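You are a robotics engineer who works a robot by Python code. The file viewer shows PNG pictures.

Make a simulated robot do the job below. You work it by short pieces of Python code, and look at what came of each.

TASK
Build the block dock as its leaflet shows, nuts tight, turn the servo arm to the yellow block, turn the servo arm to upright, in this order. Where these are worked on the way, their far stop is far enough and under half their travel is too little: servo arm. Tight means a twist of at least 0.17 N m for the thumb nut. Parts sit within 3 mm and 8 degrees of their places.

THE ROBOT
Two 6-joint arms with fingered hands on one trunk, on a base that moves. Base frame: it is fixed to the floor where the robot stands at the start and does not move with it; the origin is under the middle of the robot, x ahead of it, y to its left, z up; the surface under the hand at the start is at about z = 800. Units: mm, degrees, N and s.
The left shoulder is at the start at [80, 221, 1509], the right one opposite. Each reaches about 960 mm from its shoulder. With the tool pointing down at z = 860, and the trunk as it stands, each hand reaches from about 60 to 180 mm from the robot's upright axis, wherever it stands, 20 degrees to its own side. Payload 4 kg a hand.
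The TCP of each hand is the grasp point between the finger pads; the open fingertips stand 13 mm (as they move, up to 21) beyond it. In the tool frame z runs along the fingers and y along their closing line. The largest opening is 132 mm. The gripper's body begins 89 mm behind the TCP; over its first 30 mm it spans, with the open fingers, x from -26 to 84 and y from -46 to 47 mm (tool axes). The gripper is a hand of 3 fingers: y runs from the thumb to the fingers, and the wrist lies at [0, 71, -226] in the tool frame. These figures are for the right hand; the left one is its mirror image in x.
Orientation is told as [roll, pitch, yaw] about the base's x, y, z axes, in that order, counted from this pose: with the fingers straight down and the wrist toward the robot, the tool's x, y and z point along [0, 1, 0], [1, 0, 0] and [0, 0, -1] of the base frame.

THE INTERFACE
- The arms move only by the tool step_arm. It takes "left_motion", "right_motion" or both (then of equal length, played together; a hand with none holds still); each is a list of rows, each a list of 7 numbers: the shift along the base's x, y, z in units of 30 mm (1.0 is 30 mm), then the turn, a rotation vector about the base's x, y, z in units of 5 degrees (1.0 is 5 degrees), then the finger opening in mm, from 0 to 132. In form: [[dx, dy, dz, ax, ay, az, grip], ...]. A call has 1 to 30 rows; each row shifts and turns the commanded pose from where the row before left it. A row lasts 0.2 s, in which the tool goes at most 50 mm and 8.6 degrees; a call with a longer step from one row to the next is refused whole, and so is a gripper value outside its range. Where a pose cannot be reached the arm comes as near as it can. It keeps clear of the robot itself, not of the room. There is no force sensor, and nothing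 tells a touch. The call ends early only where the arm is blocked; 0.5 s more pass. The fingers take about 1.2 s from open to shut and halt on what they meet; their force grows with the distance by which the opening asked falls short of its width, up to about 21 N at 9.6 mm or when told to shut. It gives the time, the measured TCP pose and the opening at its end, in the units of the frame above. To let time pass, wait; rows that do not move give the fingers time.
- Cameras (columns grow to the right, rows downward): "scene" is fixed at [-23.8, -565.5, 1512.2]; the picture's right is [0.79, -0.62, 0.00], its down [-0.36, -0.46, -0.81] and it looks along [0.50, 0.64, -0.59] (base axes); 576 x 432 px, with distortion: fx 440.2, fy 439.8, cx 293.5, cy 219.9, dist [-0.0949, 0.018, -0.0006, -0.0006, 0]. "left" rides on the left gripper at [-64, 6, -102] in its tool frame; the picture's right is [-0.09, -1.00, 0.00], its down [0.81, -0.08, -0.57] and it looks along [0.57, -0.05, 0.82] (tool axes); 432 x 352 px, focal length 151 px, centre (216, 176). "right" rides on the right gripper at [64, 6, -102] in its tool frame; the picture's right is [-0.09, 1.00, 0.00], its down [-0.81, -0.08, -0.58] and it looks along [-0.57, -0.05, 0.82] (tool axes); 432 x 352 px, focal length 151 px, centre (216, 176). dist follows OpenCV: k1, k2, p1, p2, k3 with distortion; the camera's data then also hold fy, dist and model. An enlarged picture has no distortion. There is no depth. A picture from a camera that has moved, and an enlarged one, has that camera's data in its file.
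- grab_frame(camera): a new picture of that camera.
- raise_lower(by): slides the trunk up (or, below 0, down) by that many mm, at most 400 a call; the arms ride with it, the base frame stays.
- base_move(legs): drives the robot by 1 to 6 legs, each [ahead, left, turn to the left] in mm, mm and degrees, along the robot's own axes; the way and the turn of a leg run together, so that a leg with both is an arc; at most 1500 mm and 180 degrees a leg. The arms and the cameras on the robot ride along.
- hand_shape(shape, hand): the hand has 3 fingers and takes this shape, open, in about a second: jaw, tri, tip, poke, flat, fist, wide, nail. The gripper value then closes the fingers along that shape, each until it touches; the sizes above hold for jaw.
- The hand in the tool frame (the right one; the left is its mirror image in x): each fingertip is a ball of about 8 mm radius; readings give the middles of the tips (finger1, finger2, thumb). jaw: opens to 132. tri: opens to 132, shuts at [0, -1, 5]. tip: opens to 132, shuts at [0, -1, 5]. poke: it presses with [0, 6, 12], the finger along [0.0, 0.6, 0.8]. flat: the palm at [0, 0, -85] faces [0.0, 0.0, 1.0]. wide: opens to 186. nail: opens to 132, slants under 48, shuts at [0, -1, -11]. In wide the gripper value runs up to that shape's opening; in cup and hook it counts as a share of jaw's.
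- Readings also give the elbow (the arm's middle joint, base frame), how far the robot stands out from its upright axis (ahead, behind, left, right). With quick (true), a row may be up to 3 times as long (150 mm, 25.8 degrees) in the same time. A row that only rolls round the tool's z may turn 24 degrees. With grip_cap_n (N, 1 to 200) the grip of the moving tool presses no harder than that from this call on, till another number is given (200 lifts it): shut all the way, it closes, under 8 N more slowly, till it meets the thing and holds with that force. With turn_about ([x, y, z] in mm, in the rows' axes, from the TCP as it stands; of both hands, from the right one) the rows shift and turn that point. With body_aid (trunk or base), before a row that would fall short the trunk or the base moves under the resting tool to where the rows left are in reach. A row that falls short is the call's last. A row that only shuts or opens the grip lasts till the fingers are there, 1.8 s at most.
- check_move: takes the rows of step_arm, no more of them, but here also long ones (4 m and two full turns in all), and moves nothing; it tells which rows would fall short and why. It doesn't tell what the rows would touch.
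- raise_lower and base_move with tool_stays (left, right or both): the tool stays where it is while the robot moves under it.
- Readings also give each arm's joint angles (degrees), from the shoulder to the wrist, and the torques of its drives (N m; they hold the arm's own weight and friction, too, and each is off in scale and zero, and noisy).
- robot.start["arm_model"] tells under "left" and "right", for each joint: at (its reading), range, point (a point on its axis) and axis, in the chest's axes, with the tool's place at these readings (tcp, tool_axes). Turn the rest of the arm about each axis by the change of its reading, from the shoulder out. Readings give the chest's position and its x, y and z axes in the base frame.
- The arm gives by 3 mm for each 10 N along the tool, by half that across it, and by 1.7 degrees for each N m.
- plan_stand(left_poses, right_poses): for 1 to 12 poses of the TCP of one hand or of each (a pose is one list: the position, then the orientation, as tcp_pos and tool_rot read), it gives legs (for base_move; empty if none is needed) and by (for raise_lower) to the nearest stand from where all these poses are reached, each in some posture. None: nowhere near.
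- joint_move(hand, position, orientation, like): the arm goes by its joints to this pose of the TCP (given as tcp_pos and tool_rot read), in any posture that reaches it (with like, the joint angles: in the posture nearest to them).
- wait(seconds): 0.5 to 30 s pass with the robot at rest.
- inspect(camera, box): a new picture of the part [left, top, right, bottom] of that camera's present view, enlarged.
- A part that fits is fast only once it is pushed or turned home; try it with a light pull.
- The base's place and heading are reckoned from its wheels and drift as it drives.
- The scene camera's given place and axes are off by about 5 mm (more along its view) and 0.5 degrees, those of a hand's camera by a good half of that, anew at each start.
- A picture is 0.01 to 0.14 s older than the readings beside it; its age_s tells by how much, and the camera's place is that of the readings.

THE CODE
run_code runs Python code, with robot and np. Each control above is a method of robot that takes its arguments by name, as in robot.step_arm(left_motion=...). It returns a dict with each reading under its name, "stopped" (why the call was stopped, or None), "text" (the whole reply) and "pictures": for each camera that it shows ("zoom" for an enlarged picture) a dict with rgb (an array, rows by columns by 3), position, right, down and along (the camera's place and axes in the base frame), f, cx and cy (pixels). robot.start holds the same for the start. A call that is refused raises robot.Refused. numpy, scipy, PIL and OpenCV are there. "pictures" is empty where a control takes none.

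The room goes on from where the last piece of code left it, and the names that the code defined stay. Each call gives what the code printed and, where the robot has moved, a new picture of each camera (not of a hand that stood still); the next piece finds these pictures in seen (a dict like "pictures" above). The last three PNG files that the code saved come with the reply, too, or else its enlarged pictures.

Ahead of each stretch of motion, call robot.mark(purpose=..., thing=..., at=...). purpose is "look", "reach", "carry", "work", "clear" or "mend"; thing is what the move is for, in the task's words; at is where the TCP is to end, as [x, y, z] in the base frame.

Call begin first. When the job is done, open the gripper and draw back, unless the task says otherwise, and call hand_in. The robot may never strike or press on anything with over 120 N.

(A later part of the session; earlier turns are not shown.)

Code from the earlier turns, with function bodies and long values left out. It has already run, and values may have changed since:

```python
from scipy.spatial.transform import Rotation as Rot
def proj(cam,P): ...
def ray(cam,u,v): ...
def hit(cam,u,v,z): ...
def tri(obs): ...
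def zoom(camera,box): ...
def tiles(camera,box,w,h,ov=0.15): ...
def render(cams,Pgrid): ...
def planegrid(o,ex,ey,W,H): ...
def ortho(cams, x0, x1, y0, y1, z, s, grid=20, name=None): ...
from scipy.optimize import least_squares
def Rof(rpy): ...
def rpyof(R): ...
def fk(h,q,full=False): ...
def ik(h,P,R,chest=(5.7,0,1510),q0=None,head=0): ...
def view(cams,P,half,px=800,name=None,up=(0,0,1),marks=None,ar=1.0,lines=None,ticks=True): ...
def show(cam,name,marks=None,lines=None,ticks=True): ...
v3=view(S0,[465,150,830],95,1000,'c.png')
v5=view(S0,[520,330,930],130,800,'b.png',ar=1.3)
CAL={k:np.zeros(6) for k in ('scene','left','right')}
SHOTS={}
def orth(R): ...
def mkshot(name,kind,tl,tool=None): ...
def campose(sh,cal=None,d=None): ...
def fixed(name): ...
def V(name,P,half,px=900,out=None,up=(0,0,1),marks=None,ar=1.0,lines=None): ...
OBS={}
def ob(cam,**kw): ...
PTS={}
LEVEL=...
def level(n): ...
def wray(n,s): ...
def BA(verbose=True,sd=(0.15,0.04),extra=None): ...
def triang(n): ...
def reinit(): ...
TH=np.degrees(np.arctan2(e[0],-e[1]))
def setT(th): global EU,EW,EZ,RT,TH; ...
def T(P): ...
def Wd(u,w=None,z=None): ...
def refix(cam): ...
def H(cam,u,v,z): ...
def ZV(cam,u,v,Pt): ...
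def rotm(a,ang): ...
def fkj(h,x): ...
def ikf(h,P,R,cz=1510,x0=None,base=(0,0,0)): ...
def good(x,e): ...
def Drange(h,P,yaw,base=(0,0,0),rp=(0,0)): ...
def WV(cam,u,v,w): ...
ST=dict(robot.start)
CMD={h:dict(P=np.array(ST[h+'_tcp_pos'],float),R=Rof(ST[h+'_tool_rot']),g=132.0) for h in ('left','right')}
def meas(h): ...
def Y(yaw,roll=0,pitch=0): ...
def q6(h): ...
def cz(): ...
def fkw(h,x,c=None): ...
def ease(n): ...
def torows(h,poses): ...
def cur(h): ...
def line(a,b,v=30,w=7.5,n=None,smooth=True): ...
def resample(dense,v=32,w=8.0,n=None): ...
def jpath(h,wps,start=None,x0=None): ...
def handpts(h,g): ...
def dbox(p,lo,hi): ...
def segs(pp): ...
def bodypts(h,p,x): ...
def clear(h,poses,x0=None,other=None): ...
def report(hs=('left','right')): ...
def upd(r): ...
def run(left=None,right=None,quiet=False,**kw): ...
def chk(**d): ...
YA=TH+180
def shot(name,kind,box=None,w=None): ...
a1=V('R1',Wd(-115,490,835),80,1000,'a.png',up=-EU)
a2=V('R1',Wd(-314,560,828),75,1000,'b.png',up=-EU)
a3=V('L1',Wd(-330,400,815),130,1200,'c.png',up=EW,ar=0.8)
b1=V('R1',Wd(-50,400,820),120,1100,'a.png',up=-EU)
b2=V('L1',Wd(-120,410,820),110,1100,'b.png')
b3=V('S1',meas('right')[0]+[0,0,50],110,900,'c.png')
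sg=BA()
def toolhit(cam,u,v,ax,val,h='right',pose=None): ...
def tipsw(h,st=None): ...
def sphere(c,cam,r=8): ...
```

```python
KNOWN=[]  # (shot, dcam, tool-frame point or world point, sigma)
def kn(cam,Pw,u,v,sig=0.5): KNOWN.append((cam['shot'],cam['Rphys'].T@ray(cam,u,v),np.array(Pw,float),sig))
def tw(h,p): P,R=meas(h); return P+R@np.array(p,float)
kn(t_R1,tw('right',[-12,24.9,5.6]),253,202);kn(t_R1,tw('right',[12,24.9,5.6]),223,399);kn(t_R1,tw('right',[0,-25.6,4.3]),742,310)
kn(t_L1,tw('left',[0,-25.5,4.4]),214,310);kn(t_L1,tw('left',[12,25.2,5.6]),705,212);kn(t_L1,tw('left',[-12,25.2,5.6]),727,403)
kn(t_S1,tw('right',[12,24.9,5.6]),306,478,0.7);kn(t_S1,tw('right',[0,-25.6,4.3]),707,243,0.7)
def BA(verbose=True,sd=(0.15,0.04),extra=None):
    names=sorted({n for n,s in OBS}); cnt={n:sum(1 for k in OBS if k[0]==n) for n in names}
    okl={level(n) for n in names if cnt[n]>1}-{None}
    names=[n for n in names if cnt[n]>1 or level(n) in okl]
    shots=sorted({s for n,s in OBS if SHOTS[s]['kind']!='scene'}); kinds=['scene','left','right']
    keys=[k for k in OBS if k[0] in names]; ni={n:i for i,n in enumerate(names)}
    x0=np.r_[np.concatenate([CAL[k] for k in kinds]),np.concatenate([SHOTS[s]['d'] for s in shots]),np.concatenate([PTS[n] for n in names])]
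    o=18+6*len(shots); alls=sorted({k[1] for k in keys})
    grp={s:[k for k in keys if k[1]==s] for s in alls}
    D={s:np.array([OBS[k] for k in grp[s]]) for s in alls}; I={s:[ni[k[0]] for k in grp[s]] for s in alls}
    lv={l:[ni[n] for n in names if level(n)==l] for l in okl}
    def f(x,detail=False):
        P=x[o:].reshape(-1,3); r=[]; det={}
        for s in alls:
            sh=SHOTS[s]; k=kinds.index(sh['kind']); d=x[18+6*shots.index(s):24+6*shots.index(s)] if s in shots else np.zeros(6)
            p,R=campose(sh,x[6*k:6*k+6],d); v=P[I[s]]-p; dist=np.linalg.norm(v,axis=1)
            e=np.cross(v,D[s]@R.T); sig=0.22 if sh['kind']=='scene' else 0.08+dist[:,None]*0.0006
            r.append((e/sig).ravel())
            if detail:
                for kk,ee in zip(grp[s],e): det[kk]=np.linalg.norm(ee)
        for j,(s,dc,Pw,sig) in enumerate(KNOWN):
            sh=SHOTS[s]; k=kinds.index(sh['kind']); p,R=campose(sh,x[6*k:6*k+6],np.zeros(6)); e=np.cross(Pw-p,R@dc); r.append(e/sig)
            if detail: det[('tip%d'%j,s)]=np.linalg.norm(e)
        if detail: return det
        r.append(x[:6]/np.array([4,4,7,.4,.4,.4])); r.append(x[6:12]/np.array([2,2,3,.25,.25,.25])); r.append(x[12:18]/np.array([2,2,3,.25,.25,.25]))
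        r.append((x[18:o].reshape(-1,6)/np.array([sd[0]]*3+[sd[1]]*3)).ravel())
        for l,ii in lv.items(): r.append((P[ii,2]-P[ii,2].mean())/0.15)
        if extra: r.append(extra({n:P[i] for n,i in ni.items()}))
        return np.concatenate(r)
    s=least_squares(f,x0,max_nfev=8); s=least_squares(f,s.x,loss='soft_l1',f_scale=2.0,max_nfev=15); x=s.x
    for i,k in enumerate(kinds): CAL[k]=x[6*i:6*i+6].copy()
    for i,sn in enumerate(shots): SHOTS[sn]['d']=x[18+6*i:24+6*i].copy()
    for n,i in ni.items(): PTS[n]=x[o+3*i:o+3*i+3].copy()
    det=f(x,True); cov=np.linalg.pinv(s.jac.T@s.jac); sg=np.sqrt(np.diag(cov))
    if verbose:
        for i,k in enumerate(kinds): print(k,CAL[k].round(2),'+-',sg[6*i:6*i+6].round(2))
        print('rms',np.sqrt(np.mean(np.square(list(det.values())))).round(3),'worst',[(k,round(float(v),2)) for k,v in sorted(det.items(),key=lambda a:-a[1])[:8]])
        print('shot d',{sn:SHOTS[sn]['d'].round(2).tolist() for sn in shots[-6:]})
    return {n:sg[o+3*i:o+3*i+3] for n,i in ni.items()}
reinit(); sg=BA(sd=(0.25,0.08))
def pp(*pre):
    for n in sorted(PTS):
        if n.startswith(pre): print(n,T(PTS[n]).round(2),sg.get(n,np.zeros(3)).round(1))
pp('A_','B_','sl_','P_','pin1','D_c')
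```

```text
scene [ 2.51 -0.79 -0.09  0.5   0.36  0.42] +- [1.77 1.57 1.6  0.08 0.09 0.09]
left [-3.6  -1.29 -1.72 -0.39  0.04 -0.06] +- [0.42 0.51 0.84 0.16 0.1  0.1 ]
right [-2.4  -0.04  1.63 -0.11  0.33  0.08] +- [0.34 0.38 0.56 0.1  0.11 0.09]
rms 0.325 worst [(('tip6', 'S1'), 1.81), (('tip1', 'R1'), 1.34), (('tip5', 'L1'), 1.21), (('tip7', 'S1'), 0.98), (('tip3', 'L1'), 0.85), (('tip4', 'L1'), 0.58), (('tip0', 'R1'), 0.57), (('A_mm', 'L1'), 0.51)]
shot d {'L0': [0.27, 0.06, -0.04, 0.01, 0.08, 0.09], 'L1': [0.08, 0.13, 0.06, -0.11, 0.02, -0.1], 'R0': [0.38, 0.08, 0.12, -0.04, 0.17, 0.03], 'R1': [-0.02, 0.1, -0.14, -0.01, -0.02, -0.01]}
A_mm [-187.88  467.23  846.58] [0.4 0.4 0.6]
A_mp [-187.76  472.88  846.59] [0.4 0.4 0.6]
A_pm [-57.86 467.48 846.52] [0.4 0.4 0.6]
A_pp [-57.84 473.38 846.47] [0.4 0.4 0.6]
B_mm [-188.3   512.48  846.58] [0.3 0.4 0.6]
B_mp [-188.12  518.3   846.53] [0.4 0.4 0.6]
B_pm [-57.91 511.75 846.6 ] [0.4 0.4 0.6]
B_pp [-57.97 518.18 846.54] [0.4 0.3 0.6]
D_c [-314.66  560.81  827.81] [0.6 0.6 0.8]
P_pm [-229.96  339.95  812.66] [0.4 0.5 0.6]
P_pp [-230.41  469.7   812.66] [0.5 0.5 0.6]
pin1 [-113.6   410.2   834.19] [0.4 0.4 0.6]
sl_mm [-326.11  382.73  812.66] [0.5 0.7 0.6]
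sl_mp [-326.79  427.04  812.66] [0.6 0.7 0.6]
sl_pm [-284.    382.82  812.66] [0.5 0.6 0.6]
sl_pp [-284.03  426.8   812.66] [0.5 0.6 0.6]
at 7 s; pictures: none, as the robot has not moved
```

```python
def aim(h,P,R,g=None):
    Pm,Rm=meas(h); return (np.array(P,float)+CMD[h]['P']-Pm, CMD[h]['R']@Rm.T@R if False else (CMD[h]['R']@Rm.T)@R, CMD[h]['g'] if g is None else float(g))
def curve(pts,rad=25):
    """dense path through poses with rounded corners"""
    def mix(a,b,t): return (a[0]+(b[0]-a[0])*t,Rot.from_rotvec(Rot.from_matrix(b[1]@a[1].T).as_rotvec()*t).as_matrix()@a[1],a[2]+(b[2]-a[2])*t)
    out=[pts[0]]; s=pts[0]
    rads=rad if hasattr(rad,'__len__') else [rad]*len(pts)
    for i in range(1,len(pts)-1):
        a,b,c=pts[i-1],pts[i],pts[i+1]; r=rads[i-1]
        f1=min(0.5 if i>1 else 0.9,r/max(np.linalg.norm(b[0]-a[0]),1e-6)); f2=min(0.5 if i<len(pts)-2 else 0.9,r/max(np.linalg.norm(c[0]-b[0]),1e-6))
        p=mix(b,a,f1); q=mix(b,c,f2)
        out+=[mix(s,p,t) for t in np.linspace(0,1,20)[1:]]
        out+=[mix(mix(p,b,t),mix(b,q,t),t) for t in np.linspace(0,1,14)[1:]]; s=q
    out+=[mix(s,pts[-1],t) for t in np.linspace(0,1,20)[1:]]
    return out
def safe(**d):
    for h,p in d.items():
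        for i in range(0,1):
            t=robot.check_move(**{h+'_motion':torows(h,p[:30])})['text']
            if 'every row' not in t: print(t); return False
    return True
h='right'
g0=aim(h,Wd(-101.9,470.2,845.5),Y(YA),22); g1=aim(h,Wd(-101.9,470.2,885),Y(YA),22)
p=resample(curve([cur(h),g1,g0],20),v=14)
clear(h,p)
if safe(right=p):
    robot.mark(purpose='reach',thing='long rib',at=Wd(-101.9,470.2,845.5).round(1).tolist())
    r=run(right=p)
shot('R2','right'); 
def ribL(c,R=np.eye(3)):
    """wireframe of a long rib; c = middle of its top face (table axes)"""
    top=[(-65,0),(-47.3,0),(-45.3,-2),(-45.3,-18),(-38.7,-18),(-38.7,-2),(-36.7,0),(-5.3,0),(-3.3,-2),(-3.3,-18),(3.3,-18),(3.3,-2),(5.3,0),(36.7,0),(38.7,-2),(38.7,-18),(45.3,-18),(45.3,-2),(47.3,0),(65,0),(65,-36),(29,-36),(29,-44),(13,-44),(13,-36),(-13,-36),(-13,-44),(-29,-44),(-29,-36),(-65,-36),(-65,0)]
    L=[[(u,s*3,z) for u,z in top] for s in (-1,1)]+[[(u,-3,z),(u,3,z)] for u,z in [(65,0),(65,-36),(-65,0),(65,-18)]]
    return [Wd(np.array(l)@R.T+c) for l in L]
c1=V('R2',Wd(-100,470,840),70,1000,'a.png',up=-EU,lines=ribL(np.array([-122.9,470.2,846.5])))
```

```text
right 10 rows {'servo': 293, 'leaf': 142, 'low': 829, 'arm': 264} end q [ -29.    2.   83.  -32.  -61. -122.]  []
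right T [-101.63  469.86  845.7 ] err [ 3.48 -3.53  2.8 ] [ 1.3  -0.1  -0.39] rot [0.3, 0.3, 160.7] gap 20.9 cz 1509.8 t 9.3
at 9 s; pictures: scene, right, a.png
```

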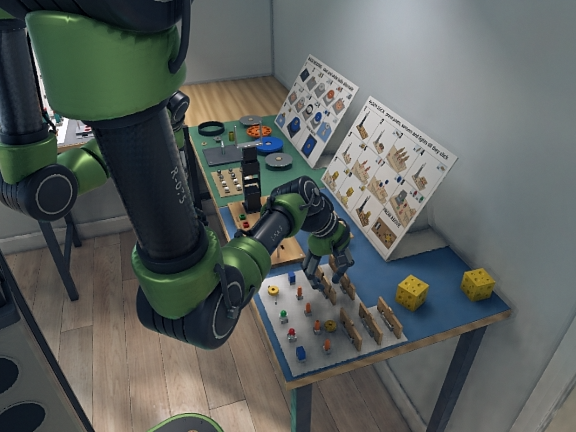

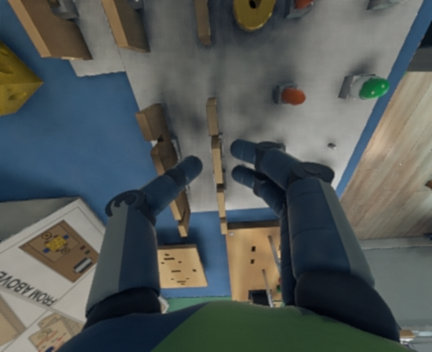

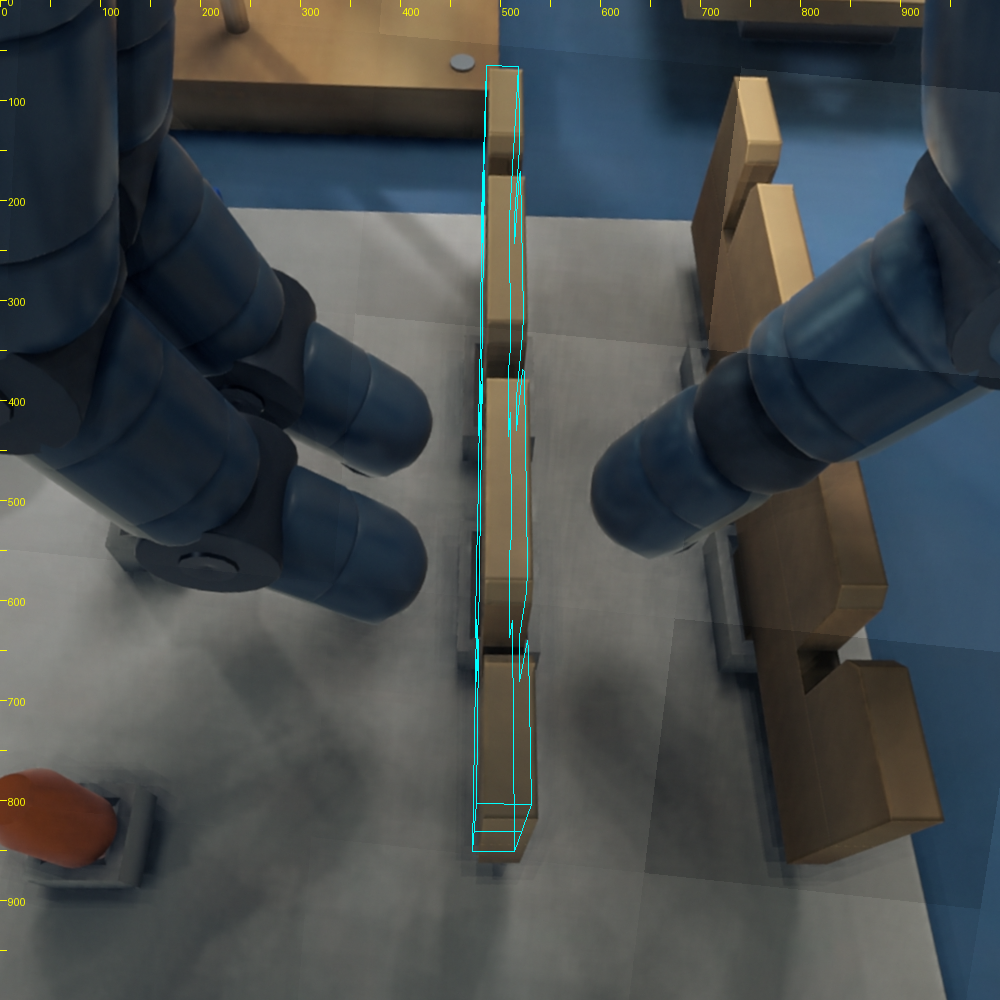

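```python
ob(c1,A_mm=(488,69),A_mp=(522,70),A_pm=(483,817),A_pp=(538,818),B_mm=(735,77),B_mp=(767,77),B_pm=(890,838),B_pp=(943,820),rv_pp=(462,62),P_pp=(499,89))
def grip(h,g,n=1,**kw):
    c=cur(h); return run(**{h:[(c[0],c[1],float(g))]*n},**kw)
r=grip('right',0); print(ST['right_fingertips'])
shot('R3','right'); shot('S2','scene',[295,230,375,310])
c2=V('R3',Wd(-100,470,840),70,1000,'a.png',up=-EU)
c3=V('S2',Wd(-110,470,840),75,1000,'b.png')
```

```text
right T [-101.75  469.61  845.4 ] err [ 3.36 -3.78  2.5 ] [ 1.3  -0.1  -0.39] rot [0.3, 0.3, 160.7] gap 1.4 cz 1509.8 t 10.8
[[11.9, 9.0, 4.7], [-11.8, 8.6, 4.5], [-0.5, -8.2, 3.3]]
at 11 s; pictures: scene, right, a.png, b.png
```

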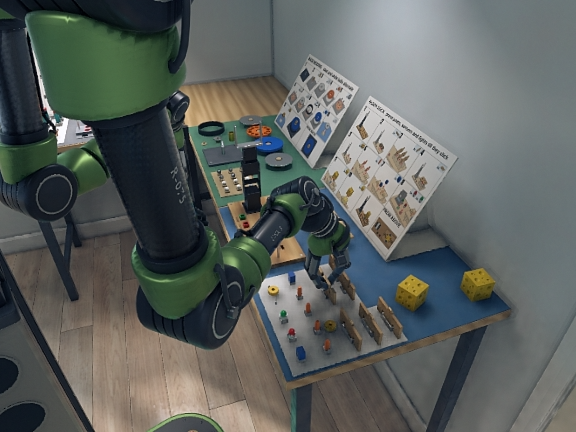

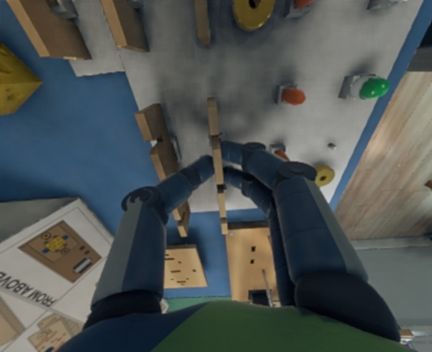

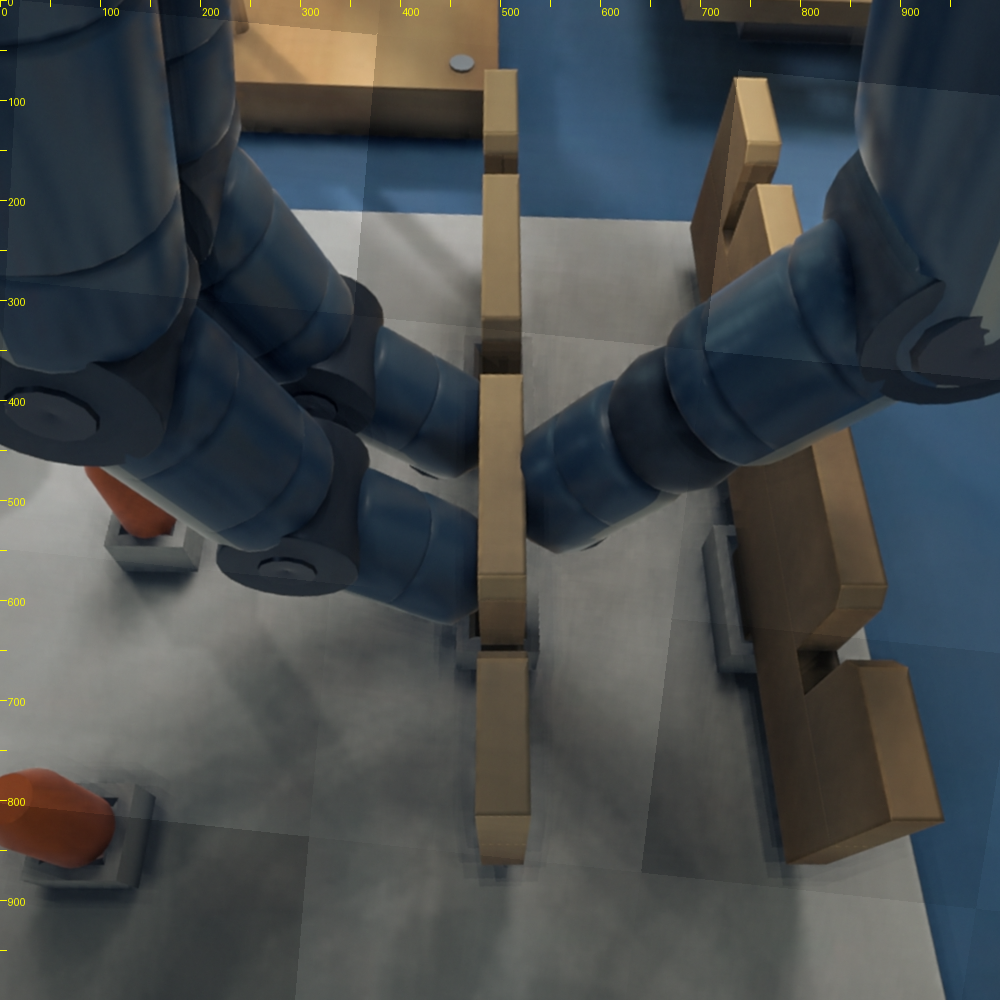

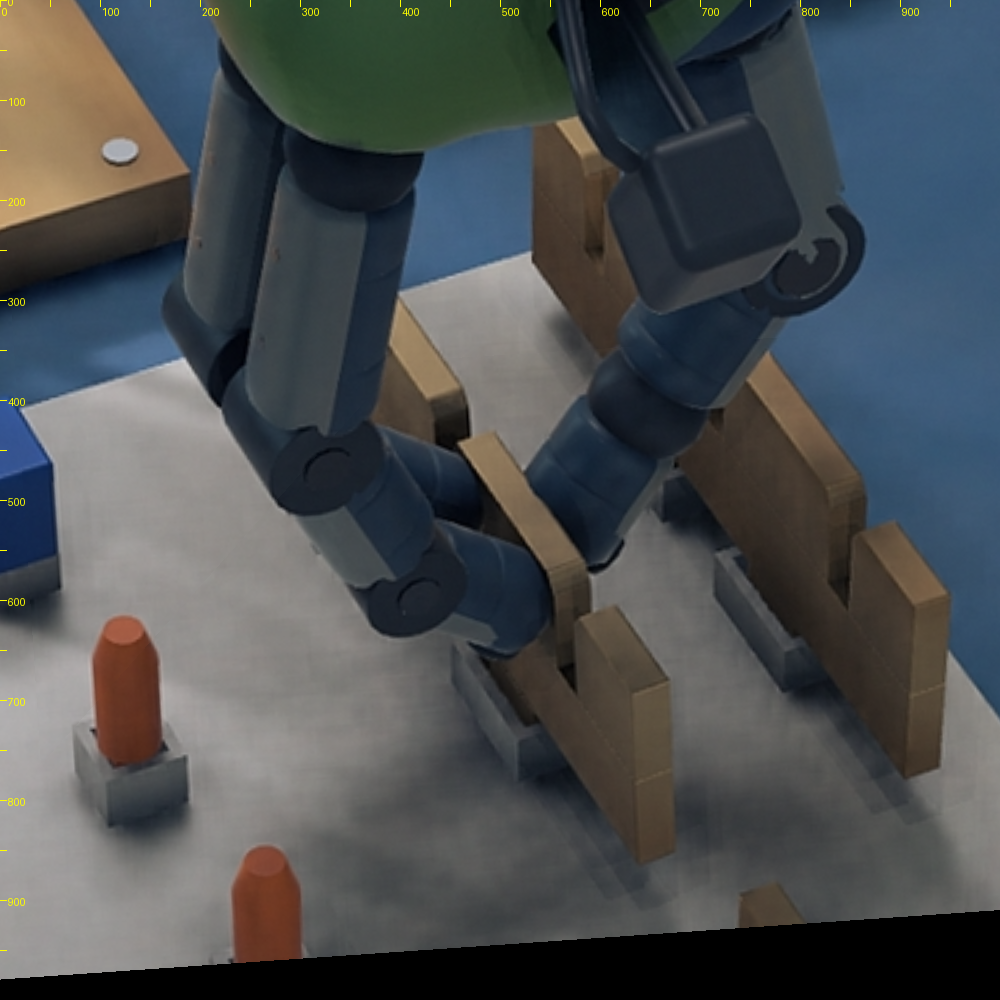

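```python
h='right'; c=cur(h)
up1=(c[0]+[0,0,50],c[1],0.); g1=aim(h,Wd(-284.3,426.9,896),Y(YA),0); g0=aim(h,Wd(-284.3,426.9,864),Y(YA),0)
p=line(c,(c[0]+[0,0,12],c[1],0.),n=2,smooth=False)
p+=resample(curve([p[-1],up1,g1,g0],[25,12]),v=22)
clear(h,p)
if safe(right=p):
    robot.mark(purpose='carry',thing='long rib',at=Wd(-284.3,426.9,847.7).round(1).tolist())
    r=run(right=p); print(ST['right_fingertips'])
shot('R4','right'); shot('S3','scene',[235,190,320,280])
d1=V('R4',Wd(-284,420,840),70,1000,'a.png',up=-EU)
d2=V('S3',Wd(-295,415,835),85,1000,'b.png')
```

```text
right 16 rows {'servo': 122, 'leaf': 154, 'low': 835, 'arm': 105} end q [ -46.   24.   57.  -38.  -67. -104.]  []
right T [-285.46  425.64  864.9 ] err [ 2.2  -5.05  3.4 ] [ 1.4  -0.1  -0.04] rot [0.0, 0.1, 161.3] gap 1.4 cz 1509.0 t 14.6
[[12.0, 8.1, 4.2], [-11.8, 8.6, 4.5], [-0.5, -8.2, 3.3]]
at 15 s; pictures: scene, right, a.png, b.png
```

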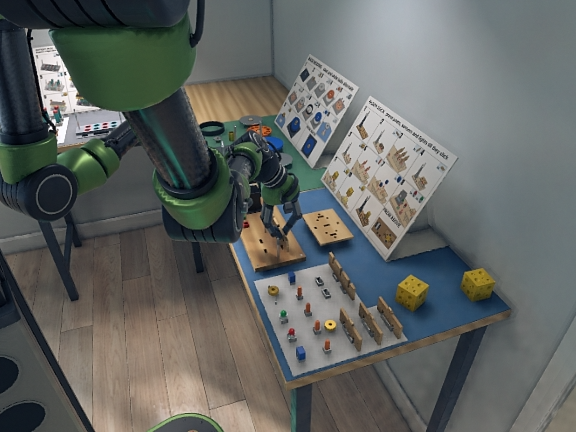

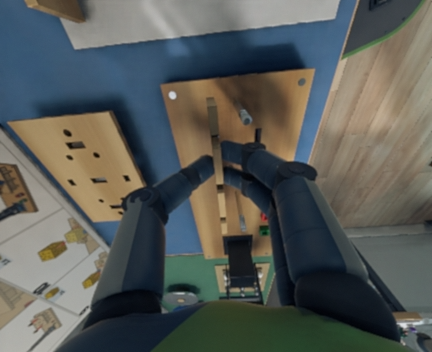

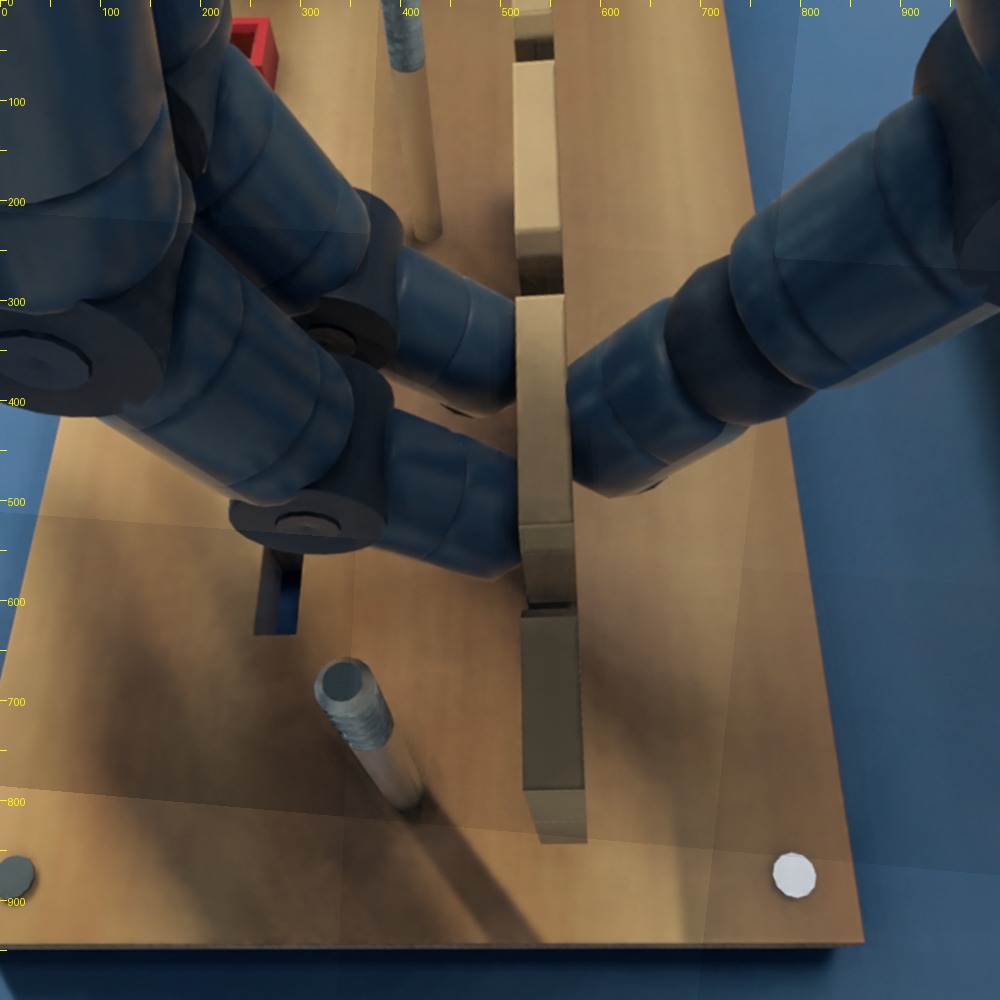

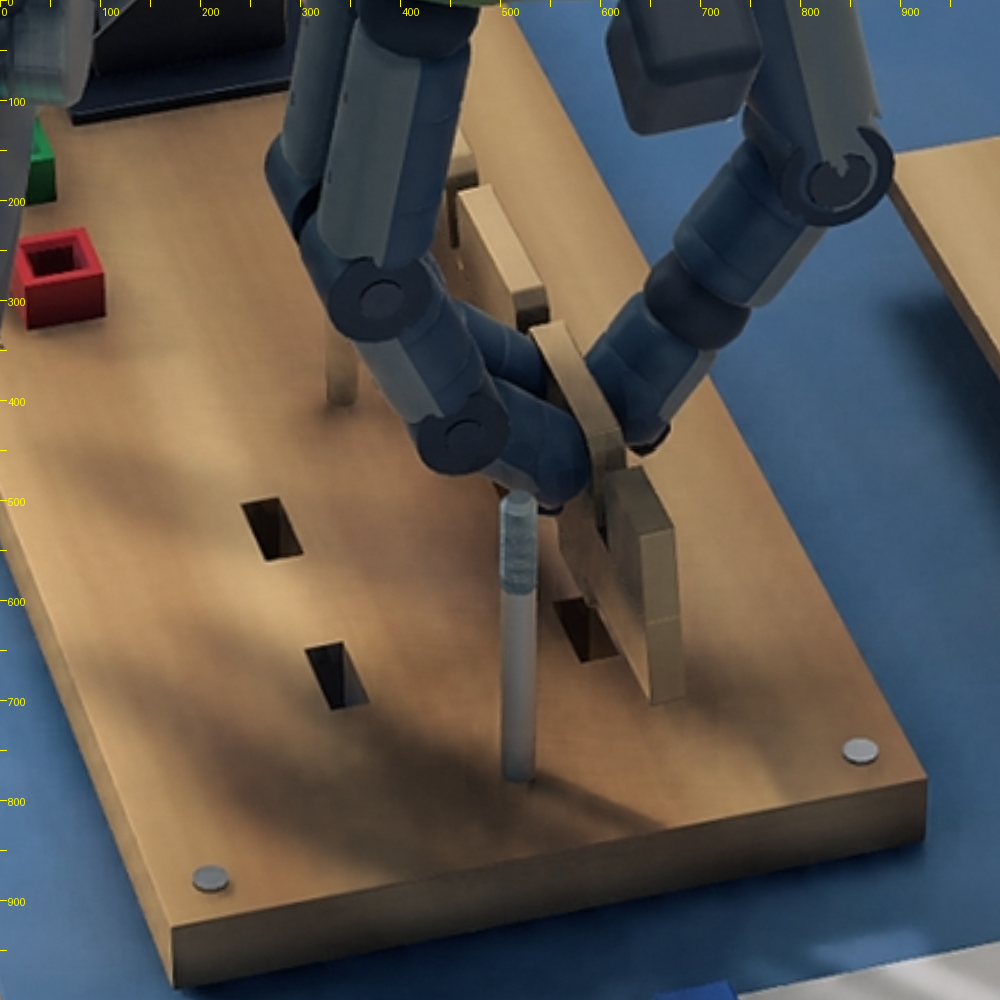

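```python
d3=V('R4',Wd(-300,560,828),75,1000,'a.png',up=-EU)
d4=V('R4',Wd(-250,404,813),75,1100,'b.png',up=-EU,ar=0.6)
d5=V('R4',Wd(-400,420,840),60,900,'c.png',up=-EU)
```

```text
at 15 s; pictures: a.png, b.png, c.png
```

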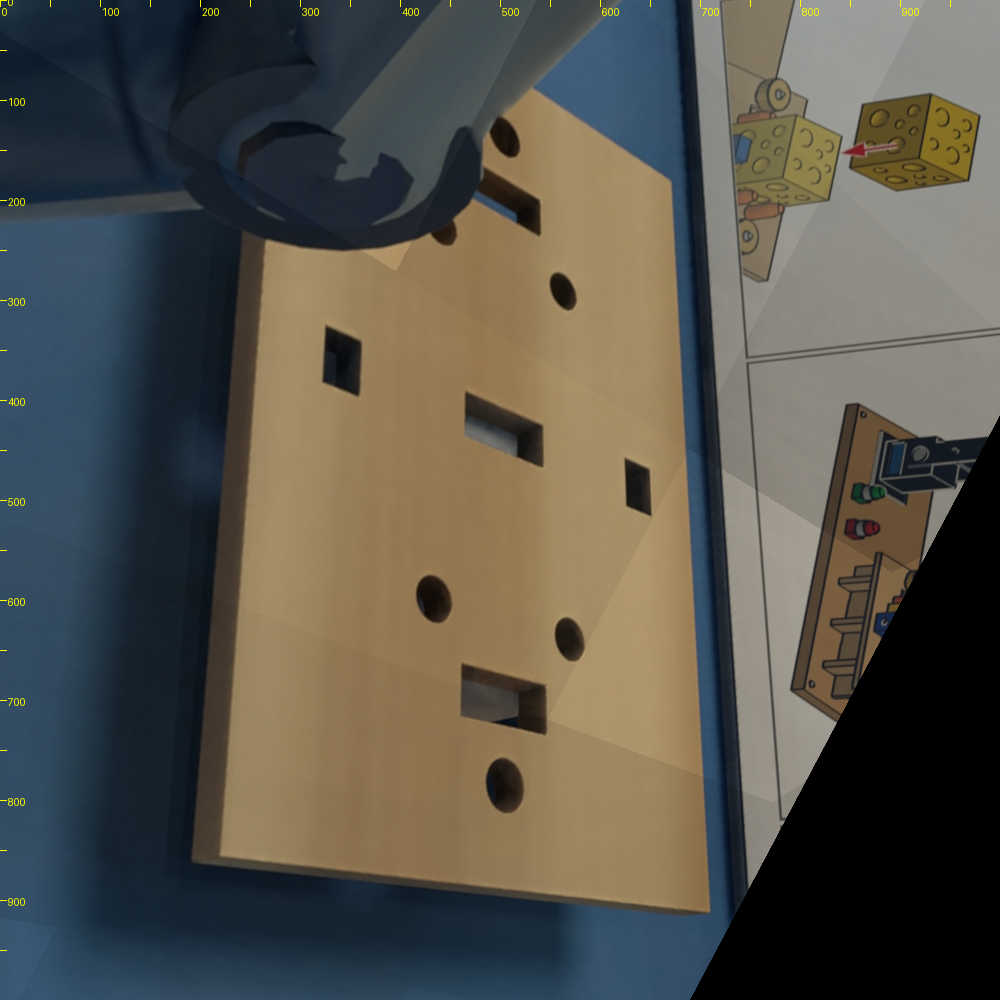

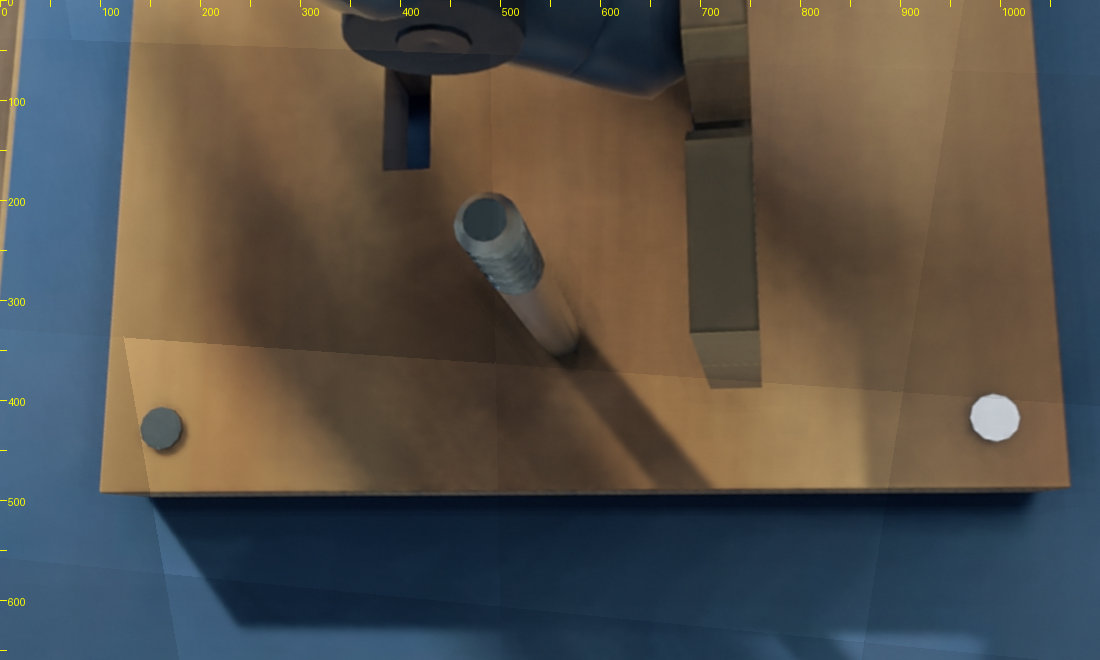

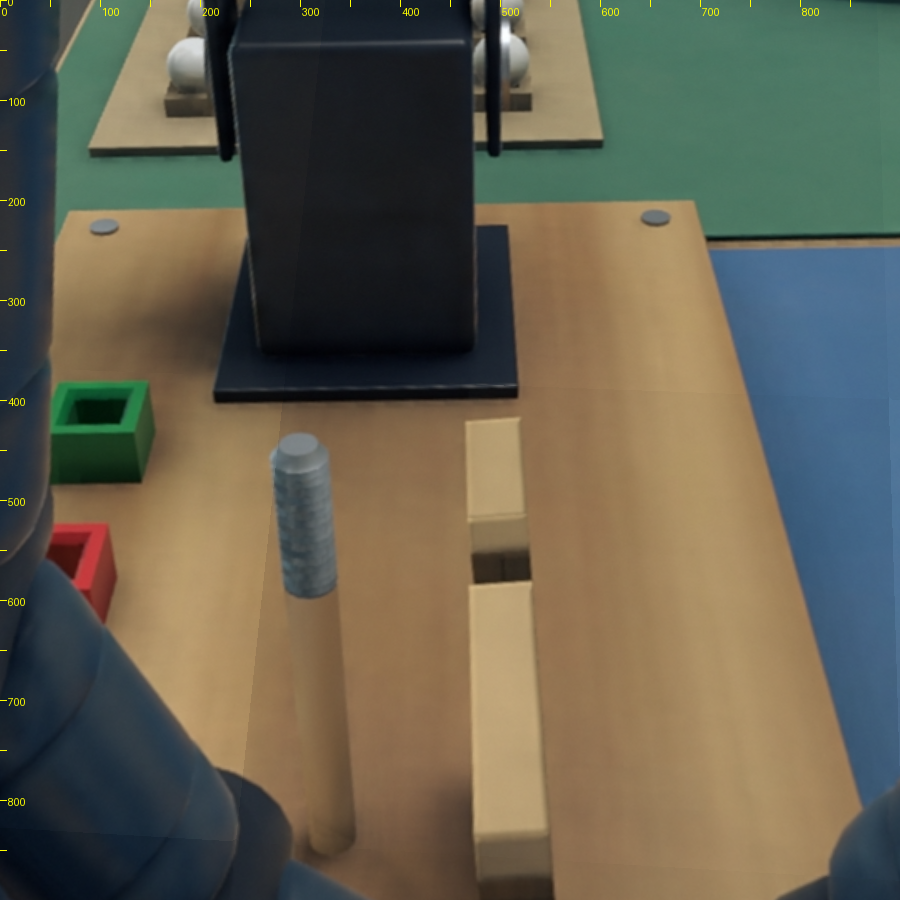

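```python
LEVEL['bolt']='bolt'
ob(d3,D_pm=(220,856),D_pp=(710,912),D_mp=(671,182),D_bL=(505,136),D_h1=(563,291),D_c=(504,429),D_sm=(342,360),D_sp=(637,487),D_h4=(433,599),D_h3=(569,639),D_bR=(504,785))
ob(d4,P_pm=(100,491),P_pp=(1070,486),rv_pm=(161,428),rv_pp=(995,417),boltR=(484,218),P_s4=(383,171),P_s3=(429,168))
ob(d5,boltL=(300,445),P_mm=(69,211),P_mp=(694,200),rv_mm=(104,226),rv_mp=(655,217),sockG=(98,403))
ob(v3,boltR=(588,506),boltL=(430,178),P_s3=(454,688),P_s4=(420,694))
ob(v5,P_mm=(214,796),P_mp=(572,752),rv_mm=(243,804),rv_mp=(555,765))
reinit(); sg=BA(sd=(0.35,0.15))
pp('sl_','P_','bolt','rv_','A_','B_','D_c','sock')
def fitpose(obs,c0,R0=np.eye(3),prior=(50,20),free=None):
    """obs: list of (cam,u,v,model point); returns centre (table axes), rotation"""
    rs=[]
    for cam,u,v,m in obs:
        c=refix(cam); rs.append((T(c['position']),T(ray(c,u,v)),np.array(m,float),0.25 if SHOTS[cam['shot']]['kind']=='scene' else 0.15))
    pr=np.array([prior[0]]*3+[prior[1]]*3,float) if len(prior)==2 else np.array(prior,float)
    def f(x):
        R=Rot.from_rotvec(np.radians(x[3:])).as_matrix()@R0
        return np.r_[np.concatenate([np.cross(R@m+c0+x[:3]-p,d)/s for p,d,m,s in rs]),x/pr]
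    s=least_squares(f,np.zeros(6),loss='soft_l1',f_scale=2); x=s.x; sd=np.sqrt(np.diag(np.linalg.pinv(s.jac.T@s.jac)))
    res=[round(float(np.linalg.norm(s.fun[3*i:3*i+3])*rs[i][3]),2) for i in range(len(rs))]
    print('centre',(c0+x[:3]).round(2),'rot',x[3:].round(2),'sd',sd.round(2),'res',res)
    return c0+x[:3],Rot.from_rotvec(np.radians(x[3:])).as_matrix()@R0
o=[(d1,523,790,(65,-3,-.3)),(d1,584,789,(65,3,-.3)),(d1,541,843,(65,-3,-36)),(d1,587,843,(65,3,-36)),(d1,516,297,(5.3,-2.9,0)),(d1,564,296,(5.3,2.9,0)),(d1,513,63,(-36.7,-2.9,0)),(d1,554,61,(-36.7,2.9,0)),
   (d5,466,421,(-65,-2.9,0)),(d5,520,418,(-65,2.9,0)),
   (d2,641,537,(65,-2.9,0)),(d2,673,529,(65,2.9,0)),(d2,652,705,(65,-3,-36)),(d2,685,697,(65,3,-36)),(d2,530,327,(5.3,-2.9,0)),(d2,564,321,(5.3,2.9,0)),(d2,458,190,(-36.7,-2.9,0)),(d2,490,184,(-36.7,2.9,0))]
cA,RA=fitpose(o,np.array([-305,427,866.]))
_=V('S3',Wd(-295,415,835),60,1000,'b.png',lines=ribL(cA,RA))
```

```text
scene [ 3.87 -2.08  0.57  0.41  0.31  0.32] +- [1.66 1.26 1.59 0.07 0.09 0.08]
left [-3.53 -0.97 -2.06 -0.14 -0.02 -0.09] +- [0.45 0.5  0.87 0.17 0.14 0.13]
right [-2.45  0.4   1.84 -0.    0.34 -0.08] +- [0.3  0.33 0.57 0.09 0.1  0.1 ]
rms 0.276 worst [(('tip1', 'R1'), 1.4), (('tip6', 'S1'), 1.27), (('tip5', 'L1'), 0.91), (('B_pm', 'R2'), 0.9), (('tip3', 'L1'), 0.86), (('B_pm', 'R1'), 0.77), (('B_pm', 'S0'), 0.71), (('tip0', 'R1'), 0.57)]
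shot d {'L0': [0.57, -0.09, -0.05, 0.11, 0.39, 0.13], 'L1': [0.06, 0.19, 0.05, -0.25, 0.01, -0.19], 'R0': [0.5, 0.18, 0.07, -0.13, 0.22, 0.09], 'R1': [-0.18, -0.26, -0.76, 0.01, -0.02, -0.01], 'R2': [0.02, 0.35, 0.38, -0.07, 0.08, -0.03], 'R4': [0.19, 0.39, 0.1, -0.04, 0.06, -0.02]}
A_mm [-186.92  467.36  846.99] [0.3 0.4 0.6]
A_mp [-186.92  473.31  846.99] [0.3 0.4 0.6]
A_pm [-57.24 467.99 847.  ] [0.3 0.4 0.6]
A_pp [-57.23 473.93 846.96] [0.3 0.4 0.6]
B_mm [-187.33  512.58  847.03] [0.3 0.4 0.6]
B_mp [-187.27  518.43  847.03] [0.4 0.4 0.6]
B_pm [-56.5 512.2 847.1] [0.4 0.5 0.6]
B_pp [-57.45 518.68 847.03] [0.3 0.4 0.6]
D_c [-312.74  560.25  828.69] [0.4 0.4 0.6]
P_mm [-527.93  339.66  812.92] [0.7 0.9 0.6]
P_mp [-528.56  469.04  812.88] [0.7 0.8 0.6]
P_pm [-228.92  340.47  812.81] [0.4 0.4 0.6]
P_pp [-229.45  470.16  812.89] [0.4 0.4 0.6]
P_s3 [-274.38  386.51  812.86] [0.4 0.4 0.6]
P_s4 [-274.22  379.82  812.89] [0.4 0.4 0.6]
boltL [-357.96  404.98  870.72] [0.5 0.7 0.6]
boltR [-250.04  405.16  870.71] [0.4 0.4 0.6]
rv_mm [-519.31  348.44  813.83] [0.7 0.8 0.6]
rv_mp [-519.85  460.33  813.83] [0.7 0.8 0.6]
rv_pm [-237.67  349.34  813.8 ] [0.4 0.4 0.6]
rv_pp [-238.13  461.32  813.83] [0.4 0.4 0.6]
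sl_mm [-324.63  382.89  812.88] [0.5 0.6 0.6]
sl_mp [-325.4   427.13  812.88] [0.5 0.6 0.6]
sl_pm [-282.67  383.08  812.88] [0.5 0.6 0.6]
sl_pp [-282.79  426.99  812.88] [0.5 0.5 0.6]
sockG [-439.13  362.7   822.79] [0.5 0.5 0.6]
sockR [-400.63  362.34  822.79] [0.6 0.6 0.7]
centre [-305.53  425.15  865.54] rot [ 3.91 -0.43  0.43] sd [0.09 0.05 0.11 0.2  0.09 0.06] res [0.1, 0.12, 0.02, 0.1, 0.11, 0.17, 0.06, 0.11, 0.08, 0.07, 0.31, 0.2, 0.35, 0.12, 0.17, 0.26, 0.27, 0.02]
at 15 s; pictures: b.png
```

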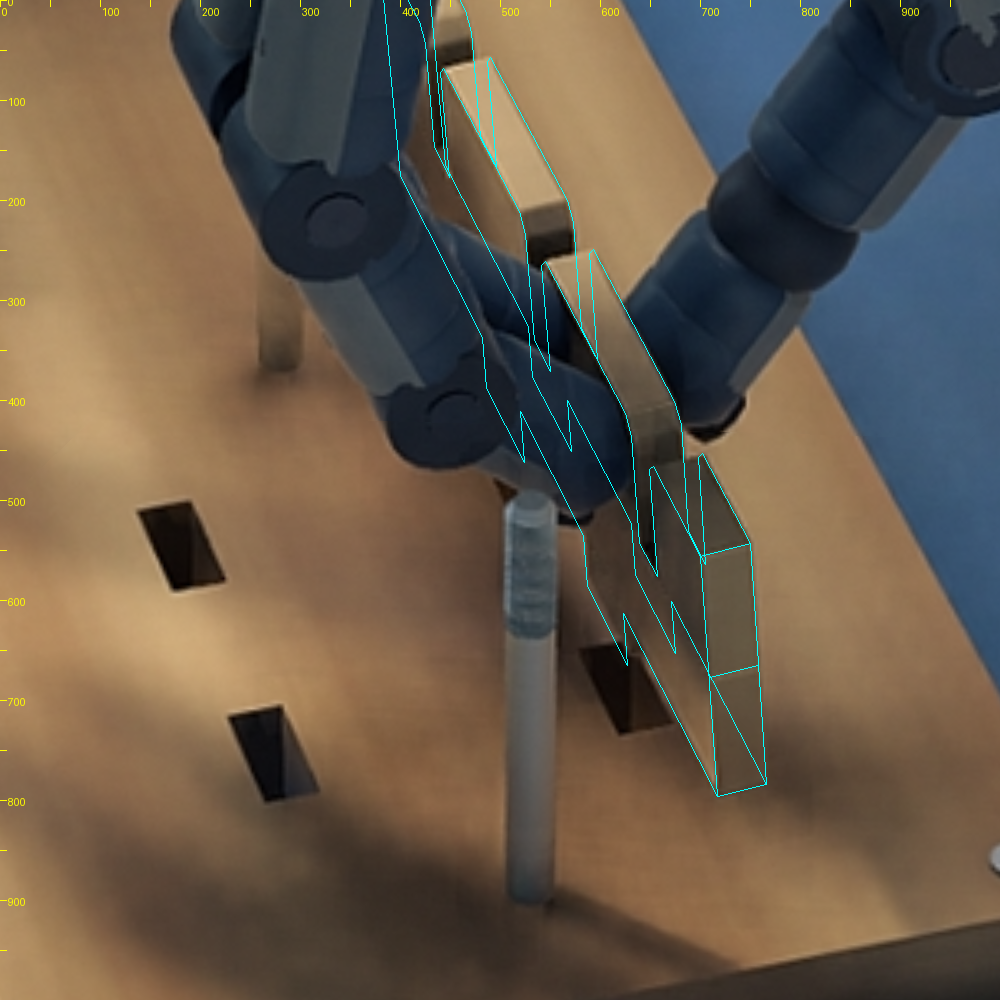

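```python
cAw=Wd(cA); RAw=RT@RA
setT(TH+0.18); YA=TH+180
AC=T((PTS['boltL']+PTS['boltR'])/2*0.5+0.125*(PTS['sl_mm']+PTS['sl_mp']+PTS['sl_pm']+PTS['sl_pp'])); AC[2]=812.87; print(TH,AC)
pp('sl_','bolt','P_')
HELD={}
def hold(h,c,R):
    """record the held part (table axes) relative to the measured tool"""
    P,Rt=meas(h); HELD[h]=(Rt.T@(Wd(c)-P),Rt.T@RT@R)
def heldnow(h):
    P,Rt=meas(h); return T(P+Rt@HELD[h][0]),RT.T@Rt@HELD[h][1]
def place(h,c,R=np.eye(3),g=None):
    Rt=RT@R@HELD[h][1].T; return aim(h,Wd(c)-Rt@HELD[h][0],Rt,g)
def hrep(h,ref=None):
    c,R=heldnow(h); print('held',(c-(AC if ref is None else ref)).round(2),np.degrees(Rot.from_matrix(R).as_rotvec()).round(2)); return c,R
hold('right',T(cAw),RT.T@RAw); hrep('right')
h='right'
p=line(cur(h),place(h,AC+[0,22,47]),n=4)
r=run(right=p); c,R=hrep(h)
shot('R5','right',[130,40,330,250]); shot('S4','scene',[245,205,315,270])
e1=V('R5',Wd(AC+[35,10,25]),50,1000,'a.png',up=-EU,lines=ribL(c,R))
e2=V('S4',Wd(AC+[30,15,15]),40,1000,'b.png')
```

```text
-18.870511371097912 [-302.66259358  405.9971767   812.87      ]
P_mm [-526.86  341.31  812.92] [0.7 0.9 0.6]
P_mp [-527.08  470.69  812.88] [0.7 0.8 0.6]
P_pm [-227.85  341.19  812.81] [0.4 0.4 0.6]
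P_pp [-227.97  470.88  812.89] [0.4 0.4 0.6]
P_s3 [-273.16  387.37  812.86] [0.4 0.4 0.6]
P_s4 [-273.02  380.68  812.89] [0.4 0.4 0.6]
boltL [-356.69  406.1   870.72] [0.5 0.7 0.6]
boltR [-248.77  405.94  870.71] [0.4 0.4 0.6]
sl_mm [-323.42  383.91  812.88] [0.5 0.6 0.6]
sl_mp [-324.05  428.15  812.88] [0.5 0.6 0.6]
sl_pm [-281.46  383.96  812.88] [0.5 0.6 0.6]
sl_pp [-281.45  427.88  812.88] [0.5 0.5 0.6]
held [-1.53 20.11 52.67] [ 3.91 -0.43  0.25]
right T [-282.95  429.89  858.1 ] err [ 1.83 -3.45  2.44] [ 1.31 -0.14 -0.41] rot [-0.4, -3.9, 160.7] gap 1.4 cz 1509.0 t 15.8
held [-0.36 23.73 46.03] [-0.09 -0.04 -0.37]
at 16 s; pictures: scene, right, a.png, b.png
```

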